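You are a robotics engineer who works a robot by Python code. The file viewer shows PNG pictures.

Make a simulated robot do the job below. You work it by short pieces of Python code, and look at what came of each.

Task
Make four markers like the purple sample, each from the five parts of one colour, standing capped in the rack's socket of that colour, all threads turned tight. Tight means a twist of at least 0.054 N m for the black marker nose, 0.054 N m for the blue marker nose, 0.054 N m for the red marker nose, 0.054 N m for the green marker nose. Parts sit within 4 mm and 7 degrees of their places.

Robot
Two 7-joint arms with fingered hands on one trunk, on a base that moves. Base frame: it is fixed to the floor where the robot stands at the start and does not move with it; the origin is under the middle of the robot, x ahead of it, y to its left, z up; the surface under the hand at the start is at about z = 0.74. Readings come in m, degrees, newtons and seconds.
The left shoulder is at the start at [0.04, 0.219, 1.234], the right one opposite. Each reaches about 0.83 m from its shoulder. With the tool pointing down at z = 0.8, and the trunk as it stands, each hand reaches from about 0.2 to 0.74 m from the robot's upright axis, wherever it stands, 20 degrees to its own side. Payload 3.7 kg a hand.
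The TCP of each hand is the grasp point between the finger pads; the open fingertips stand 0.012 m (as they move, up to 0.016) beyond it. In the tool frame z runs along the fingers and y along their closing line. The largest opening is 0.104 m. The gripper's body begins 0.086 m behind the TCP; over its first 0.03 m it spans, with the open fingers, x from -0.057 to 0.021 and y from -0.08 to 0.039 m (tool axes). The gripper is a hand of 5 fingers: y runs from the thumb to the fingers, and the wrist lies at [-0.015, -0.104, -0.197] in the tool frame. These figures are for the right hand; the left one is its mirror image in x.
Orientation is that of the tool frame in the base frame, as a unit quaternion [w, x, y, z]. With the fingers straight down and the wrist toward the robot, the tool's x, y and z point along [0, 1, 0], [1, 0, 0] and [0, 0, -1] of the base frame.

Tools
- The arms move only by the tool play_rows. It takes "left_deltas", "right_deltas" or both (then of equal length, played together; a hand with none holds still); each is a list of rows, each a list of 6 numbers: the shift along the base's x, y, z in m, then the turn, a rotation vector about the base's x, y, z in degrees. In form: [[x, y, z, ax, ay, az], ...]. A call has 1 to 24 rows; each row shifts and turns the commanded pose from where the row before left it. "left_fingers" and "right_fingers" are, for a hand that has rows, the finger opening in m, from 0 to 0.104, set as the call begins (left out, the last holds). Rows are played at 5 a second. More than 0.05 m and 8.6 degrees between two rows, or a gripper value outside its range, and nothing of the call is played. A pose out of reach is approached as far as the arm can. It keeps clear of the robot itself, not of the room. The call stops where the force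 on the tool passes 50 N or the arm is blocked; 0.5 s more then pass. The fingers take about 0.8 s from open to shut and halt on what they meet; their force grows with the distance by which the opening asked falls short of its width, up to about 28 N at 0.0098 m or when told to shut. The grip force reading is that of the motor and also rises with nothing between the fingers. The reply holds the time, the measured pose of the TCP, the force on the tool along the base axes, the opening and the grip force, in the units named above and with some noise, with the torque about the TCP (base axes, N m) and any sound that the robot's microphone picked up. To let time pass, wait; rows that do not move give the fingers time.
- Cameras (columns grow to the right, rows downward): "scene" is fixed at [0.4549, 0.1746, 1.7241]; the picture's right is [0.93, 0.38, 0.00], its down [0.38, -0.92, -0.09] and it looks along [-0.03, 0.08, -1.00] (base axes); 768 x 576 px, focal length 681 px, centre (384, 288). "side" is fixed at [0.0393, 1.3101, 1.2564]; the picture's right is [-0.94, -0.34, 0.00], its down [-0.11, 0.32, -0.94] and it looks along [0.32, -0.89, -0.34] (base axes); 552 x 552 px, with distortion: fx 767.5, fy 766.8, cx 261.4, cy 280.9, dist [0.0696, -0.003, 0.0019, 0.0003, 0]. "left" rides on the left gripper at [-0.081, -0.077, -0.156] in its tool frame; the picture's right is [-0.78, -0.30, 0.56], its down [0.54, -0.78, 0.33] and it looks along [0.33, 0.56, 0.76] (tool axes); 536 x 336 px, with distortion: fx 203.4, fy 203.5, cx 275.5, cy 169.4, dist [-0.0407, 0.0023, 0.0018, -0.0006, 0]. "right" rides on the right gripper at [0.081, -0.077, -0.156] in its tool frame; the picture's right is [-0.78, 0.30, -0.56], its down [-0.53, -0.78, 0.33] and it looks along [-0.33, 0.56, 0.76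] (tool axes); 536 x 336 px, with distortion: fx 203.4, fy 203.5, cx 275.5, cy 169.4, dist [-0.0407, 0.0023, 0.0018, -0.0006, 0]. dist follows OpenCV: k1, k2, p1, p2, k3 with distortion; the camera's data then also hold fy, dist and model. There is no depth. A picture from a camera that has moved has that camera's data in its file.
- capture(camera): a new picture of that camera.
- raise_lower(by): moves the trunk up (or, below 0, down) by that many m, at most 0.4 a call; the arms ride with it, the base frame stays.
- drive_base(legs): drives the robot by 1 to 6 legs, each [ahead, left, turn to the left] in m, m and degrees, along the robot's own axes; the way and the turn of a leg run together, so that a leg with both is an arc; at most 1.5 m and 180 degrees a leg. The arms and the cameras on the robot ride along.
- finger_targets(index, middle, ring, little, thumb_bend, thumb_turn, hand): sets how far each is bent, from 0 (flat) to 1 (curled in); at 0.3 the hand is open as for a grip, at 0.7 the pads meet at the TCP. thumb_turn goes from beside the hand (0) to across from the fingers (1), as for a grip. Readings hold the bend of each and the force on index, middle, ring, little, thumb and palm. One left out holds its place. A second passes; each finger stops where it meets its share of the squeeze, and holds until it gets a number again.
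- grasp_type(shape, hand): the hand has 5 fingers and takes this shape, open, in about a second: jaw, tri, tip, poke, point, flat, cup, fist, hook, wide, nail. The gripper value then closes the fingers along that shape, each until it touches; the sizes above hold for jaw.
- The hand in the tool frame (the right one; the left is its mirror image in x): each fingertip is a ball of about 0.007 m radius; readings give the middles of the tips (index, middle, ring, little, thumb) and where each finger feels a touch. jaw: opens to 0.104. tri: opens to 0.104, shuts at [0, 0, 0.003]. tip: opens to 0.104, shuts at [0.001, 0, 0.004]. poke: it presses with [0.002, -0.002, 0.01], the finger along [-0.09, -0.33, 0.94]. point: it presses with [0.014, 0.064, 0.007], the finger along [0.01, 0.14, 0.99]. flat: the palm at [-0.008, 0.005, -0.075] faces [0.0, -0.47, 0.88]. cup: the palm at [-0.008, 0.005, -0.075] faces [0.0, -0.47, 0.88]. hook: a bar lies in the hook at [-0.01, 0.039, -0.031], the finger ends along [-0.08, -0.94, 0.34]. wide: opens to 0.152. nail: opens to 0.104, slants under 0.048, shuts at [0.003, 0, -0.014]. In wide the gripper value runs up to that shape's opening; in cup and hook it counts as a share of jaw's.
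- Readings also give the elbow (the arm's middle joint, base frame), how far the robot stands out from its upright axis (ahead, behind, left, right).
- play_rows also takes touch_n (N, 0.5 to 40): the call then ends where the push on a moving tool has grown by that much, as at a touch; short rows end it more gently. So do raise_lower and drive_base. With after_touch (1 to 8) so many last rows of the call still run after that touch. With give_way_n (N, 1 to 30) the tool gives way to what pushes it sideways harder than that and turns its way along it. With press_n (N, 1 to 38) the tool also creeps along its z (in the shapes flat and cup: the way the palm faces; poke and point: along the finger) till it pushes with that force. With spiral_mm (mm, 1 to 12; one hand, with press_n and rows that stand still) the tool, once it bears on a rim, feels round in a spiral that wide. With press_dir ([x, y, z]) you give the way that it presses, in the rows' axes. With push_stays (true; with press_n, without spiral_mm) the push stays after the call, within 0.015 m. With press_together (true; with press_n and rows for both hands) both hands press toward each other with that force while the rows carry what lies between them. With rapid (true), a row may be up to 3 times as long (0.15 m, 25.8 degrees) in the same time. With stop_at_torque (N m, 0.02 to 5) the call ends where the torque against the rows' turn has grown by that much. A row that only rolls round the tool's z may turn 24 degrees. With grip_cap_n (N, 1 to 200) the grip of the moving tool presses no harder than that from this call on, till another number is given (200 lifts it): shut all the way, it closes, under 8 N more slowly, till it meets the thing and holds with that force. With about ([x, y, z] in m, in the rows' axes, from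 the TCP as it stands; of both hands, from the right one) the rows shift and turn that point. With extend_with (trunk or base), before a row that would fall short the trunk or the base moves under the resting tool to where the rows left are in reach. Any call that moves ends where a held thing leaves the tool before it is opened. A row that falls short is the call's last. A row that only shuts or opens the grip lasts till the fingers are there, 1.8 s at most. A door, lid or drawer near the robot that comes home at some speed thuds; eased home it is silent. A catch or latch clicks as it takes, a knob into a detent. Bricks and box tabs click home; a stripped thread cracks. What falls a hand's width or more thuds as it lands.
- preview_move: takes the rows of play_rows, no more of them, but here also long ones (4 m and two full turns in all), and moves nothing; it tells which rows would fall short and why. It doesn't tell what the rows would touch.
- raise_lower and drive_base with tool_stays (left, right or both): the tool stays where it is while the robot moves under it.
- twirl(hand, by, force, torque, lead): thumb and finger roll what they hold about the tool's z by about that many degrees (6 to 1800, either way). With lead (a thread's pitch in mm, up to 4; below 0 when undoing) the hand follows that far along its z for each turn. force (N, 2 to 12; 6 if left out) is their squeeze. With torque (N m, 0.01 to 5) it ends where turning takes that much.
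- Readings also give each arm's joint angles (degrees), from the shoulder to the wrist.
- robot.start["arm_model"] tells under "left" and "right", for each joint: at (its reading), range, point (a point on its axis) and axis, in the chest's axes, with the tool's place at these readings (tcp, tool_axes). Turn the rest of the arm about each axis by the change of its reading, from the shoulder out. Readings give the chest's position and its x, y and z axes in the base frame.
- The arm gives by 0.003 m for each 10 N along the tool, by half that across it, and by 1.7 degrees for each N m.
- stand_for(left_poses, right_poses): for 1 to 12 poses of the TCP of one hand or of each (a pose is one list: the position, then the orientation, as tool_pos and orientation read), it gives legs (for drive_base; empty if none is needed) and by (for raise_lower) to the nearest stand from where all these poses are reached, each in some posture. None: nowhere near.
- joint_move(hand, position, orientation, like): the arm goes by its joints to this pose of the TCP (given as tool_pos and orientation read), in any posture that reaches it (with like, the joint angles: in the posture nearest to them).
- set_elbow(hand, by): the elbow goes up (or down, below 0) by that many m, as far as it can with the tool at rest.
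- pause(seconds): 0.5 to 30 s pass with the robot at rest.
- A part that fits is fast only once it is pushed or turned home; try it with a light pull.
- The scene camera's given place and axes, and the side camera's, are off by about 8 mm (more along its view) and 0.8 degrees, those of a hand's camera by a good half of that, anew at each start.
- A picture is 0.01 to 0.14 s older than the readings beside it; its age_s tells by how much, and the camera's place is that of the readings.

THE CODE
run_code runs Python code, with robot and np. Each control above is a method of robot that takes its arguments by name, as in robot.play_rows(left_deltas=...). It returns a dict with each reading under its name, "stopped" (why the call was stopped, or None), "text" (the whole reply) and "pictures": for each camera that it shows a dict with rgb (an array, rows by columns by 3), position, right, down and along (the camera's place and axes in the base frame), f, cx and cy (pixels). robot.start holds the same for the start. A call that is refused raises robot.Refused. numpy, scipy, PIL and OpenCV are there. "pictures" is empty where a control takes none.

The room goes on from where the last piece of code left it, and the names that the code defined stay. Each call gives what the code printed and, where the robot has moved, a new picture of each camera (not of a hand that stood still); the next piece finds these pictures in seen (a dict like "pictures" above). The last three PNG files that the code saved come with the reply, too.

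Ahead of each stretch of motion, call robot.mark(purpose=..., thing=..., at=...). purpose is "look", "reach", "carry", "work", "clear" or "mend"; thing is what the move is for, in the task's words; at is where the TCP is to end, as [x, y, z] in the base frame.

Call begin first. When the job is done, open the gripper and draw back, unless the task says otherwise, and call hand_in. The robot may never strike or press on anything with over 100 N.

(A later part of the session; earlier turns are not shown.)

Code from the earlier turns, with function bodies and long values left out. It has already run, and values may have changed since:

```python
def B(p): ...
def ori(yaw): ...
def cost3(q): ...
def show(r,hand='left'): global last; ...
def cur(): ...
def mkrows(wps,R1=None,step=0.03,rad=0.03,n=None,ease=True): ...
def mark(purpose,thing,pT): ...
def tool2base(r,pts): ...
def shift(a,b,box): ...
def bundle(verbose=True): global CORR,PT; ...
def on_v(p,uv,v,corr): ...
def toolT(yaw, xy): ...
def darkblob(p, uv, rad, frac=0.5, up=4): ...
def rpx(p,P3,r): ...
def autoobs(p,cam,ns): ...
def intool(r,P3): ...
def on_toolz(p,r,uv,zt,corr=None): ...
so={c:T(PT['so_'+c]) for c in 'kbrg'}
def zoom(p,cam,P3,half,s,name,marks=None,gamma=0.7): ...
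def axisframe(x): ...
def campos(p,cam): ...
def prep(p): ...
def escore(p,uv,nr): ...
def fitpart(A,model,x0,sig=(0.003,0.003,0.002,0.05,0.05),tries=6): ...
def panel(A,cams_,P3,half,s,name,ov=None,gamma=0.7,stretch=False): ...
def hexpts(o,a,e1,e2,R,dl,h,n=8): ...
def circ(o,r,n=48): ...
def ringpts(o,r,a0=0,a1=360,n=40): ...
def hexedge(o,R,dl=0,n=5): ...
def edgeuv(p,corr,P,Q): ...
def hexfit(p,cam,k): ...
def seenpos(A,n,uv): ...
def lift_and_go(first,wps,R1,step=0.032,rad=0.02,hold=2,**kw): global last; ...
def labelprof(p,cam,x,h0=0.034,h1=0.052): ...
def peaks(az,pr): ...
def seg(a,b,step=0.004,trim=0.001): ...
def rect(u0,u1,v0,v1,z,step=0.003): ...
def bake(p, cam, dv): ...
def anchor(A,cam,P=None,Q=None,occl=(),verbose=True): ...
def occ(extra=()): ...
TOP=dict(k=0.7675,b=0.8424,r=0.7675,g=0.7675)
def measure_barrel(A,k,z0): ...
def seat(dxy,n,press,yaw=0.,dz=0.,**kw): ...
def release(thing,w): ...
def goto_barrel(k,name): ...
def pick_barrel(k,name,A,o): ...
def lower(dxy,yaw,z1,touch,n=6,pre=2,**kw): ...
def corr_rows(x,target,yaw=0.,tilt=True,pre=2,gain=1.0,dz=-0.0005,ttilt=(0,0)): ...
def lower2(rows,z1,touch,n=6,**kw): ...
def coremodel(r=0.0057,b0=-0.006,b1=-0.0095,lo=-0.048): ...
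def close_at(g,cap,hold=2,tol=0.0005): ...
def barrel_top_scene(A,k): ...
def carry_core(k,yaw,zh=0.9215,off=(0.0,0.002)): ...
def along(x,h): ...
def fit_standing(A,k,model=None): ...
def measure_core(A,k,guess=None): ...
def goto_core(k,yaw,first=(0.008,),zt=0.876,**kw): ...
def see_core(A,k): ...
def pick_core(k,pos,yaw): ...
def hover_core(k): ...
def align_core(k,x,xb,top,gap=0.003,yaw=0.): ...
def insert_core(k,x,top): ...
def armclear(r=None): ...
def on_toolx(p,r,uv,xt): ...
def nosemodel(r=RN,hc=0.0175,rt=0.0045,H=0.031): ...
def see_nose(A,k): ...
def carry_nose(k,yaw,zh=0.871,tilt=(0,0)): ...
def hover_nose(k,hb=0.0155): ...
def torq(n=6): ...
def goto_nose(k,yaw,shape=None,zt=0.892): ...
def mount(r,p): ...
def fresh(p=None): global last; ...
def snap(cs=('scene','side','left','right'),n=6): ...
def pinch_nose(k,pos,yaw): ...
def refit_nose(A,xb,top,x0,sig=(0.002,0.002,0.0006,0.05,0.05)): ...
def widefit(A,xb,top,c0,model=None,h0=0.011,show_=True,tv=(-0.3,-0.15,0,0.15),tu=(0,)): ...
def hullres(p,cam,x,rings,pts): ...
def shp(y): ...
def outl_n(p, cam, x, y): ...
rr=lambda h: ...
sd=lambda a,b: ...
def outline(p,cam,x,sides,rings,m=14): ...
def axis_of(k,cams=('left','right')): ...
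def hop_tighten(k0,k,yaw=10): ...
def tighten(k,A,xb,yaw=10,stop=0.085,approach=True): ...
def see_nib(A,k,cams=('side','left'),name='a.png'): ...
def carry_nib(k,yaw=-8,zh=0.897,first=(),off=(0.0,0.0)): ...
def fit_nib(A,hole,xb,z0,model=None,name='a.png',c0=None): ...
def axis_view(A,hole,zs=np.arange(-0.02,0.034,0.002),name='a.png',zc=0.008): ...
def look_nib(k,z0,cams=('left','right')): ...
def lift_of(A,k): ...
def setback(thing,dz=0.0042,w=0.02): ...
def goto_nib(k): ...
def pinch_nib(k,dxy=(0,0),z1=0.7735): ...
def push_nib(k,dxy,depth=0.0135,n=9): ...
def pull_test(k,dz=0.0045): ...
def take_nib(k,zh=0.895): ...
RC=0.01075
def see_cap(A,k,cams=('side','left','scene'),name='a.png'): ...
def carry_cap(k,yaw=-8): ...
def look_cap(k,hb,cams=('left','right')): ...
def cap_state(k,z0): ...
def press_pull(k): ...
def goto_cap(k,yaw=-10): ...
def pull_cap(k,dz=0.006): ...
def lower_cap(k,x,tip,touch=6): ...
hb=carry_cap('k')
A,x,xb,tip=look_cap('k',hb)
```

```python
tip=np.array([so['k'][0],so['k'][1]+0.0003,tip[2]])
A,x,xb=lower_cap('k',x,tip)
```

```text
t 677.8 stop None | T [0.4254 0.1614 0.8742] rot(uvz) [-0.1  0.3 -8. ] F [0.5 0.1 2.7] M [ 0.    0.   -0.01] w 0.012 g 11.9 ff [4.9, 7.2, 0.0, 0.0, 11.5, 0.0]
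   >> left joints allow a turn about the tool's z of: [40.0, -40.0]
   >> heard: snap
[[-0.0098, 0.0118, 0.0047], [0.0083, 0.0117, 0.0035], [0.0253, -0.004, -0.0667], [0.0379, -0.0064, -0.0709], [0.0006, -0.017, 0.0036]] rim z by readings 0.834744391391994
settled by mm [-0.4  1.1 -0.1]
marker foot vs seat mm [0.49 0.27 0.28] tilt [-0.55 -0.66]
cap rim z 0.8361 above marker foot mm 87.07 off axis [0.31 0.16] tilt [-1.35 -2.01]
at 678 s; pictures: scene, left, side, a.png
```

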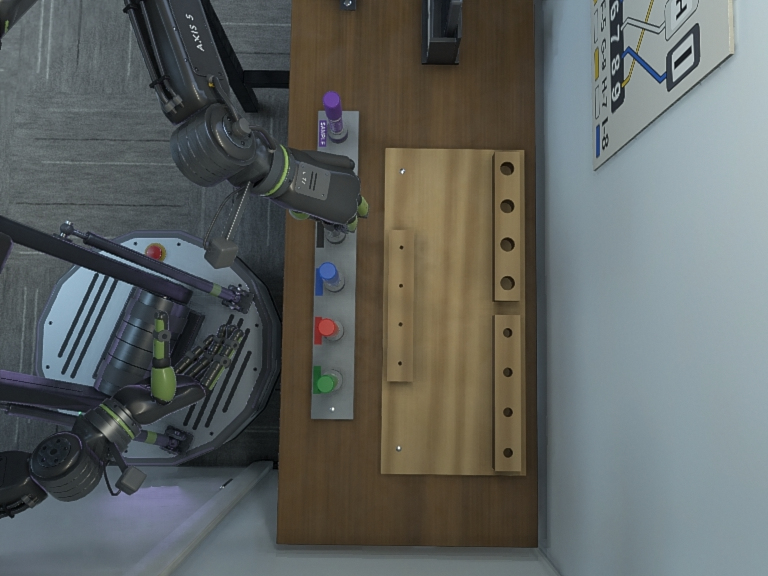

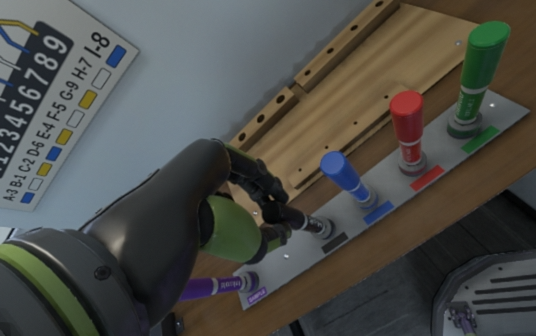

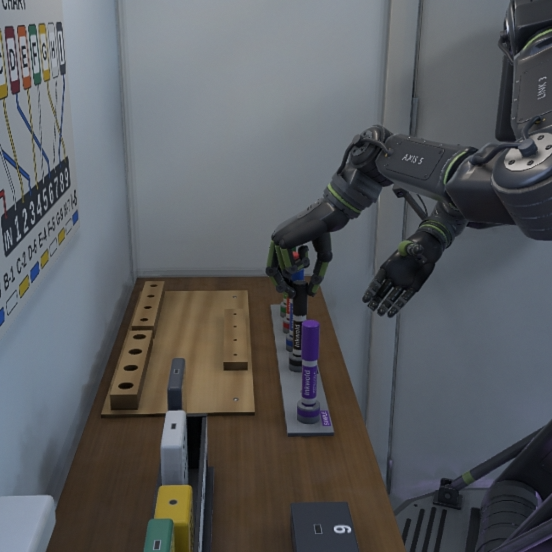

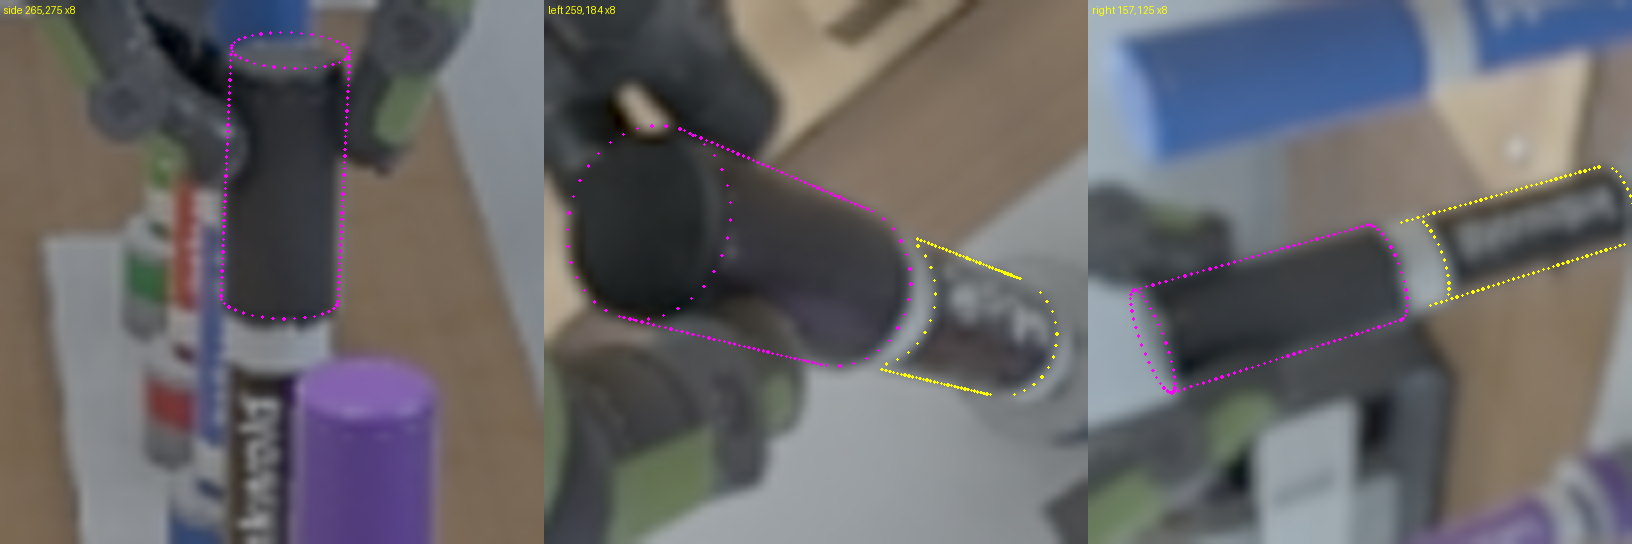

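```python
mark('work','black marker cap',cur()[0])
r=robot.play_rows(left_deltas=[[0,0,-0.0008,0,0,0]]*2+[[0.]*6],touch_n=6);show(r)
r=robot.play_rows(left_deltas=[[0,0,0.0021,0,0,0]]*3+[[0.]*6]);show(r)
A,x,xb=cap_state('k',0.838)
p0,_=cur()
for tg,yw in (([0.40,0.25,1.0],-20),([0.38,0.28,1.0],-25),([0.44,0.24,1.0],-20)):
    print(tg,robot.preview_move(left_deltas=mkrows([[p0[0],p0[1],0.95],tg],ori(yw)))['text'][:200])
```

```text
t 678.7 stop None | T [0.4251 0.1629 0.8722] rot(uvz) [-0.1  0.2 -8. ] F [ 0.3 -0.1  5.7] M [-0.004 -0.009  0.   ] w 0.012 g 11.7 ff [5.1, 7.6, 0.0, 0.0, 12.1, 0.0]
   >> left joints allow a turn about the tool's z of: [40.0, -40.0]
t 680.1 stop None | T [0.425  0.1634 0.8743] rot(uvz) [-0.1  0.5 -8. ] F [ 0.2 -0.3 -0.7] M [0.026 0.011 0.04 ] w 0.0127 g 12.4 ff [6.1, 7.7, 0.0, 0.0, 12.1, 0.0]
   >> left joints allow a turn about the tool's z of: [40.0, -40.0]
settled by mm [-0.6 -0.5  0.5]
marker foot vs seat mm [0.57 0.38 1.39] tilt [-1.16 -0.86]
cap rim z 0.8372 above marker foot mm 87.05 off axis [-0.34  0.36] tilt [-1.1  -2.97]
[0.4, 0.25, 1.0] left hand would fall short: row 4, 5, 6, 7 (row 4: joint 4 at its end (1 is at the shoulder); short by 0.016 m and 1.0 degrees; the last pose is in reach with the trunk moved by -0.1 m; with extend_wi
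[0.38, 0.28, 1.0] left hand would fall short: row 4, 5, 6, 7 (row 4: joint 4 at its end (1 is at the shoulder); short by 0.016 m and 1.0 degrees; another posture of the arm reaches the last pose; with extend_with the r
[0.44, 0.24, 1.0] every row is in reach
left fingertips at the last pose, as now bent (base frame): [[0.334, 0.375, 0.997], [0.333, 0.393, 0.997], [0.317, 0.409, 1.067], [0.314, 0.421, 1.072], [0.305, 0.384, 0.998]]
at 680 s; pictures: scene, side, a.png
```

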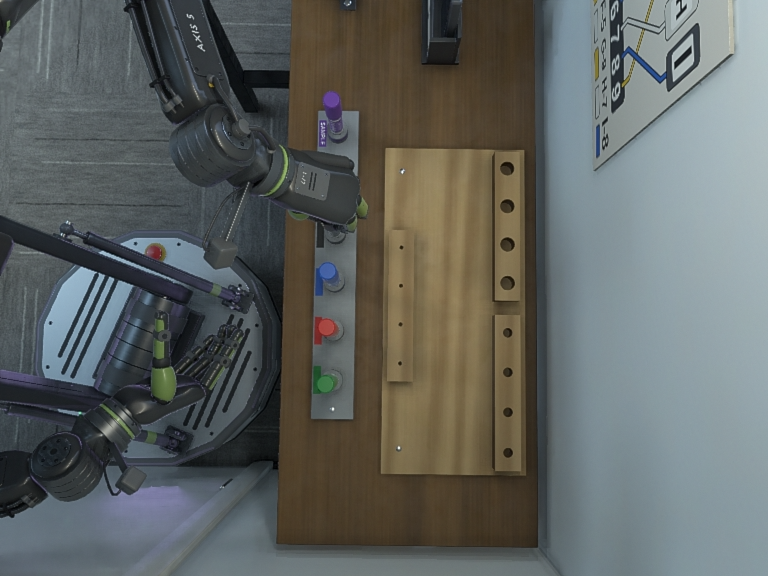

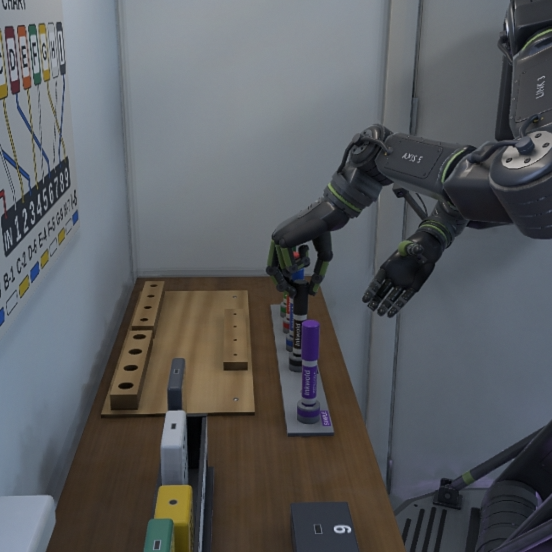

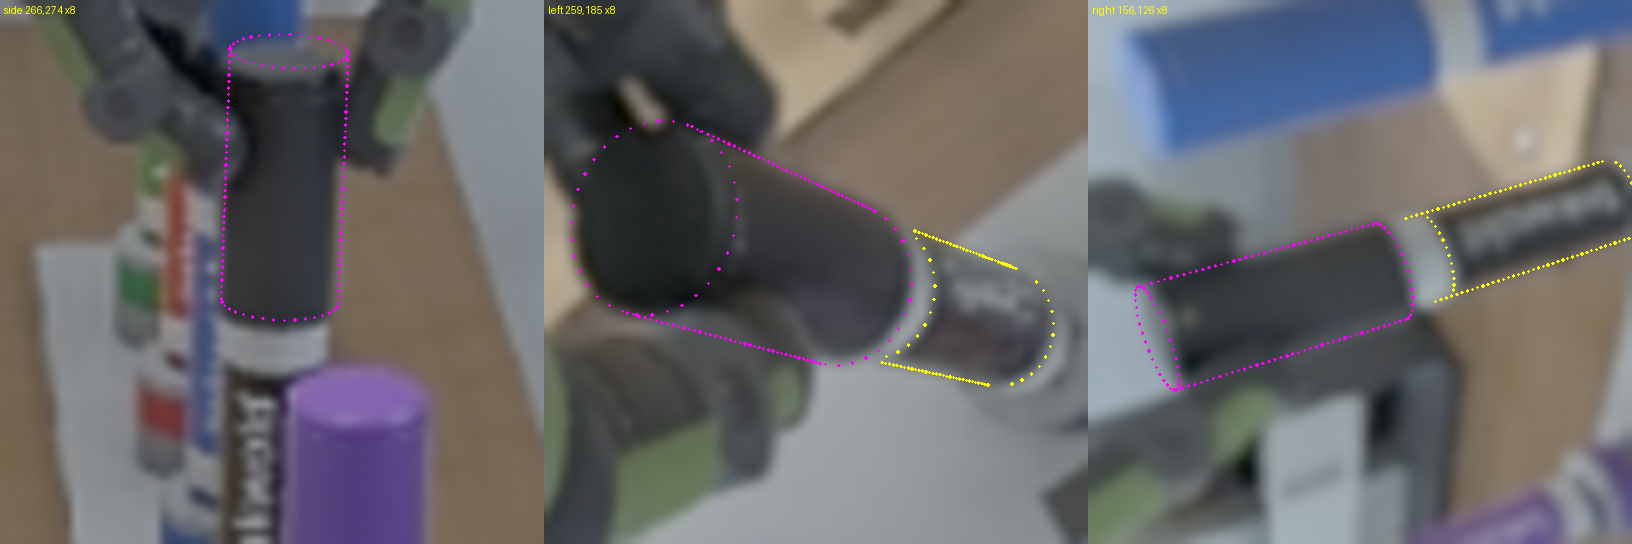

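```python
TOP['k']=0.8825
r=robot.play_rows(left_deltas=[[0,0,-0.0012,0,0,0]]*3+[[0.]*6],touch_n=3);show(r)
tg=np.array([0.45,0.25,1.0]);mark('clear','black marker cap',tg)
r=robot.play_rows(left_deltas=[[0.]*6],left_fingers=0.05);show(r)
p0,_=cur()
r=lift_and_go([0.008,0.016],[[p0[0]+0.003,p0[1]+0.003,0.94],tg],ori(-20),step=0.03,rad=0.03,hold=2,left_fingers=0.08)
A=snap(('scene','side','left','right'),12)
so['s']=np.array([0.423,0.3135,0.7675])
for c in('left','right'): anchor(A,c,occl=occ())
FM=([(0.032,0.0095,0.08,0.0095),(0.088,RC,0.132,RC)],[(0.031,0.0095,-60,60),(0.077,0.0095,-60,60),(0.0863,RC,-60,60),(0.134,RC,120,240)])
ov={c:[] for c in ('side','left','right','scene')}
for k in 'skbrg':
    M={'right':FM,'scene':([],[(0.134,RC,-180,180)])}
    if k!='s': M['left']=FM
    else: M['side']=FM
    xx=fitpart(A,M,[so[k][0],so[k][1],0.7486,0,0],sig=(0.001,0.001,0.002,0.03,0.03),tries=4)
    print(k,'foot-socket mm',((xx[:3]-[*so[k][:2],0.7483])*1000).round(1),'tilt',np.degrees(xx[3:]).round(1),'top z',along(xx,0.134)[2].round(4))
    for c in ov: ov[c].append(((255,0,255),outline(A[c],c,xx,*FM)[0][::2]))
panel(A,['left','right'],B(np.array([0.423,0.08,0.82])),150,3,'a.png',None,gamma=0.7)
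panel(A,['side','scene'],B(np.array([0.423,0.13,0.82])),{'side':110,'scene':165},3,'b.png',None,gamma=0.7)
```

```text
t 681.5 stop stopped in row 4 (left hand): the force on the tool changed by as much as was asked; the commanded pose now lies on the row's line, as far along as the tool got | T [0.4255 0.1629 0.8738] rot(uvz) [-0.1  0.5 -8. ] F [ 0.8 -0.1  0.5] M [-0.035 -0.008 -0.02 ] w 0.0128 g 11.4 ff [6.1, 8.1, 0.0, 0.1, 12.4, 0.1]
   >> left joints allow a turn about the tool's z of: [40.0, -40.0]
   >> stopped in row 4 (left hand): the force on the tool changed by as much as was asked; the commanded pose now lies on the row's line, as far along as the tool got
t 683.8 stop None | T [0.4245 0.1611 0.8731] rot(uvz) [-0.1  0.5 -8. ] F [-0.1  0.3  0.5] M [0.007 0.019 0.   ] w 0.0504 g 0.1 ff [0.0, 0.0, 0.0, 0.0, 0.1, 0.0]
   >> left joints allow a turn about the tool's z of: [40.0, -40.0]
t 686.1 stop None | T [0.448  0.2509 0.9993] rot(uvz) [  0.1  -0.1 -20.1] F [-1.  -1.2  0.2] M [-0.03  -0.021  0.01 ] w 0.0804 g 0.0 ff [0.1, 0.1, 0.0, 0.1, 0.0, 0.0]
   >> left joints allow a turn about the tool's z of: [210.0, -120.0]
settled by mm [1.  0.4 0.6]
anchor left 665 d mm [-0.14 -0.27 -0.24] deg [-0.04  0.01 -0.02]
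anchor right 588 d mm [0.51 0.   0.25] deg [-0.05 -0.02  0.  ]
s foot-socket mm [-0.7 -0.2  0.4] tilt [0.7 0.1] top z 0.8827
k foot-socket mm [0.4 1.1 0.5] tilt [ 0.1 -0.6] top z 0.8828
b foot-socket mm [ 0.6 -0.2  0.7] tilt [-0.4  0.4] top z 0.883
r foot-socket mm [ 0.8 -0.4  0.2] tilt [-0.5  0.5] top z 0.8825
g foot-socket mm [ 0.4 -0.  -0.3] tilt [0.2 0.4] top z 0.882
at 686 s; pictures: scene, left, side, a.png, b.png
```

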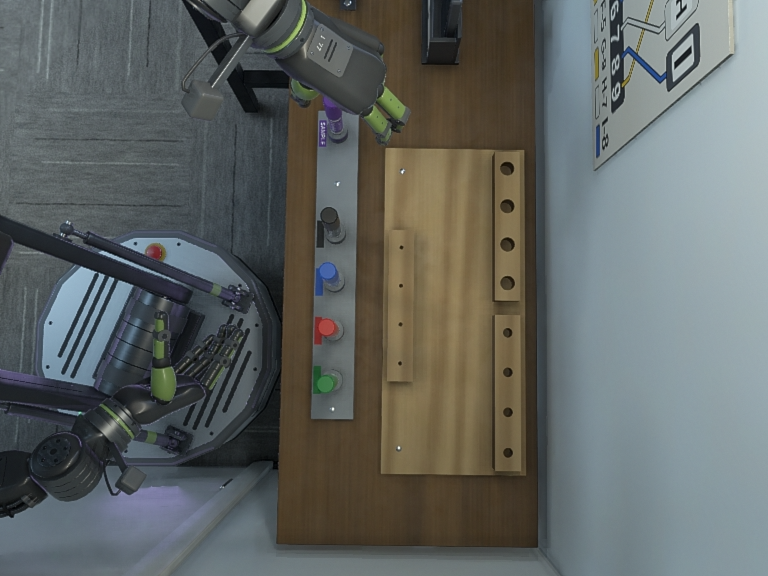

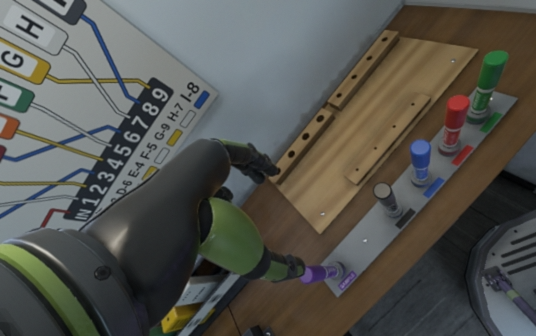

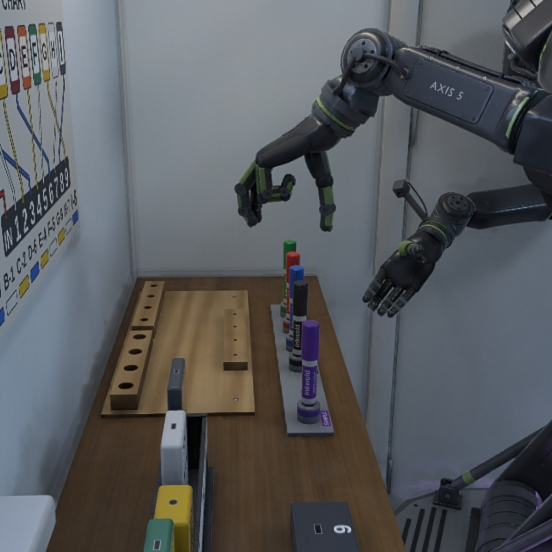

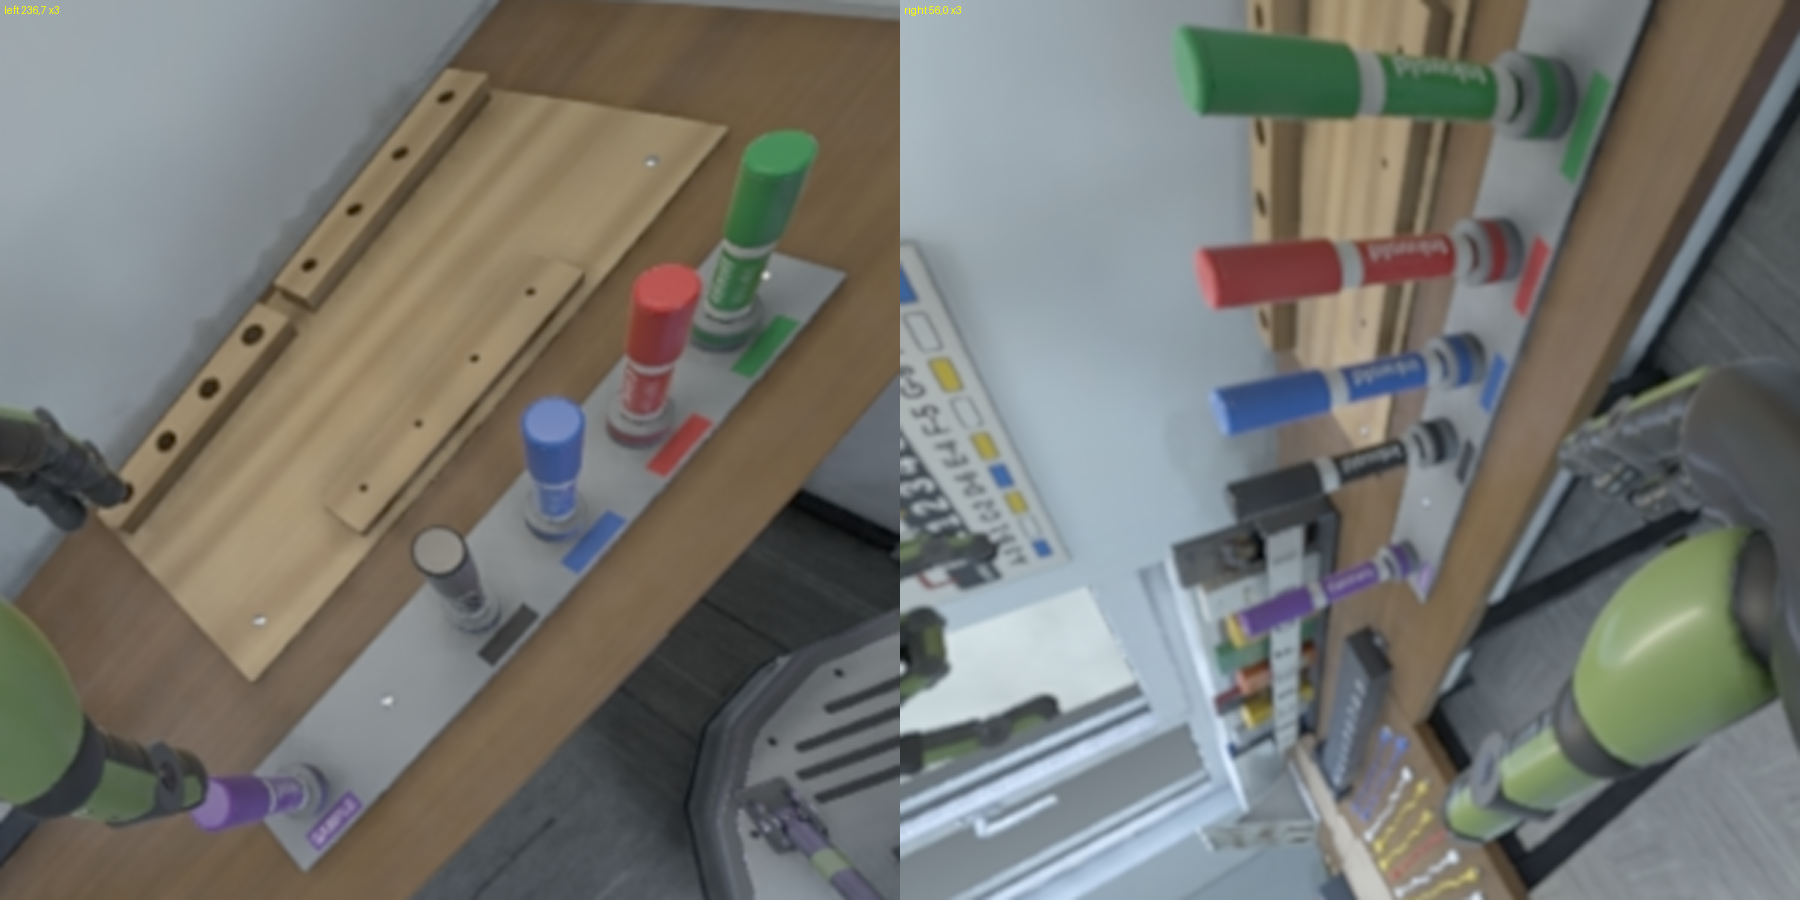

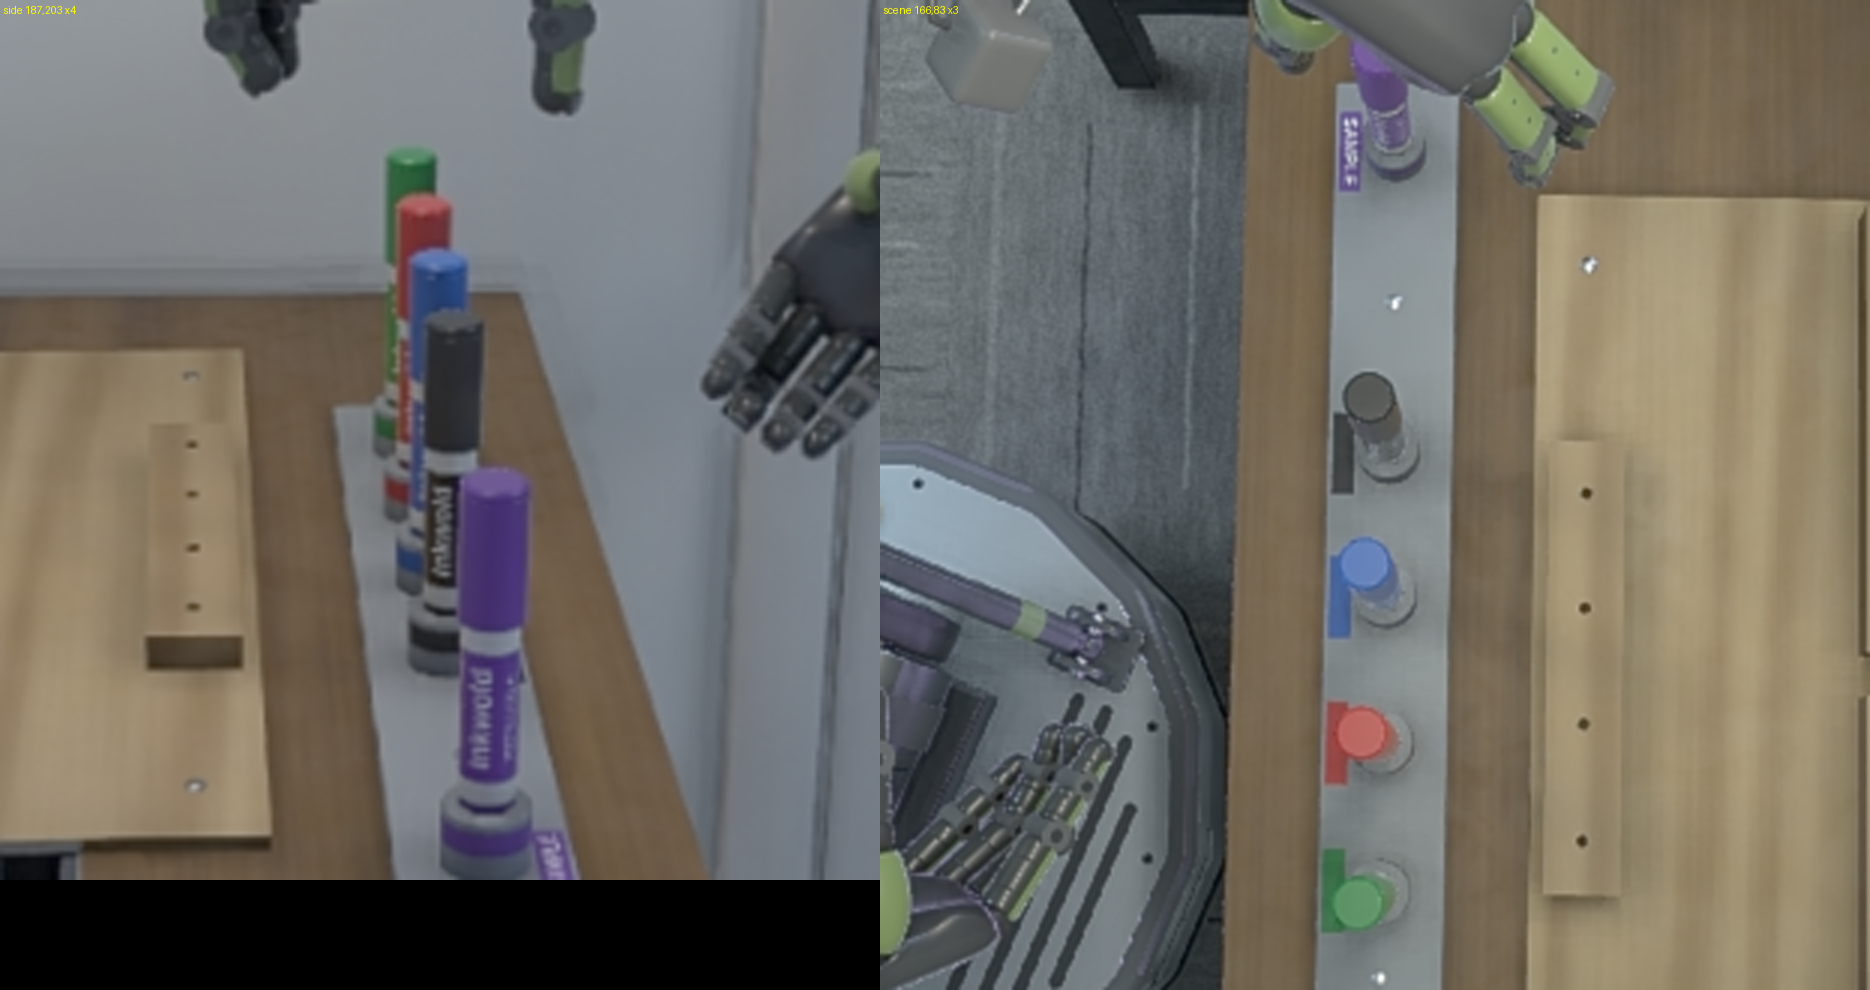

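Request:
hand_in()

```text
Handed in.
```

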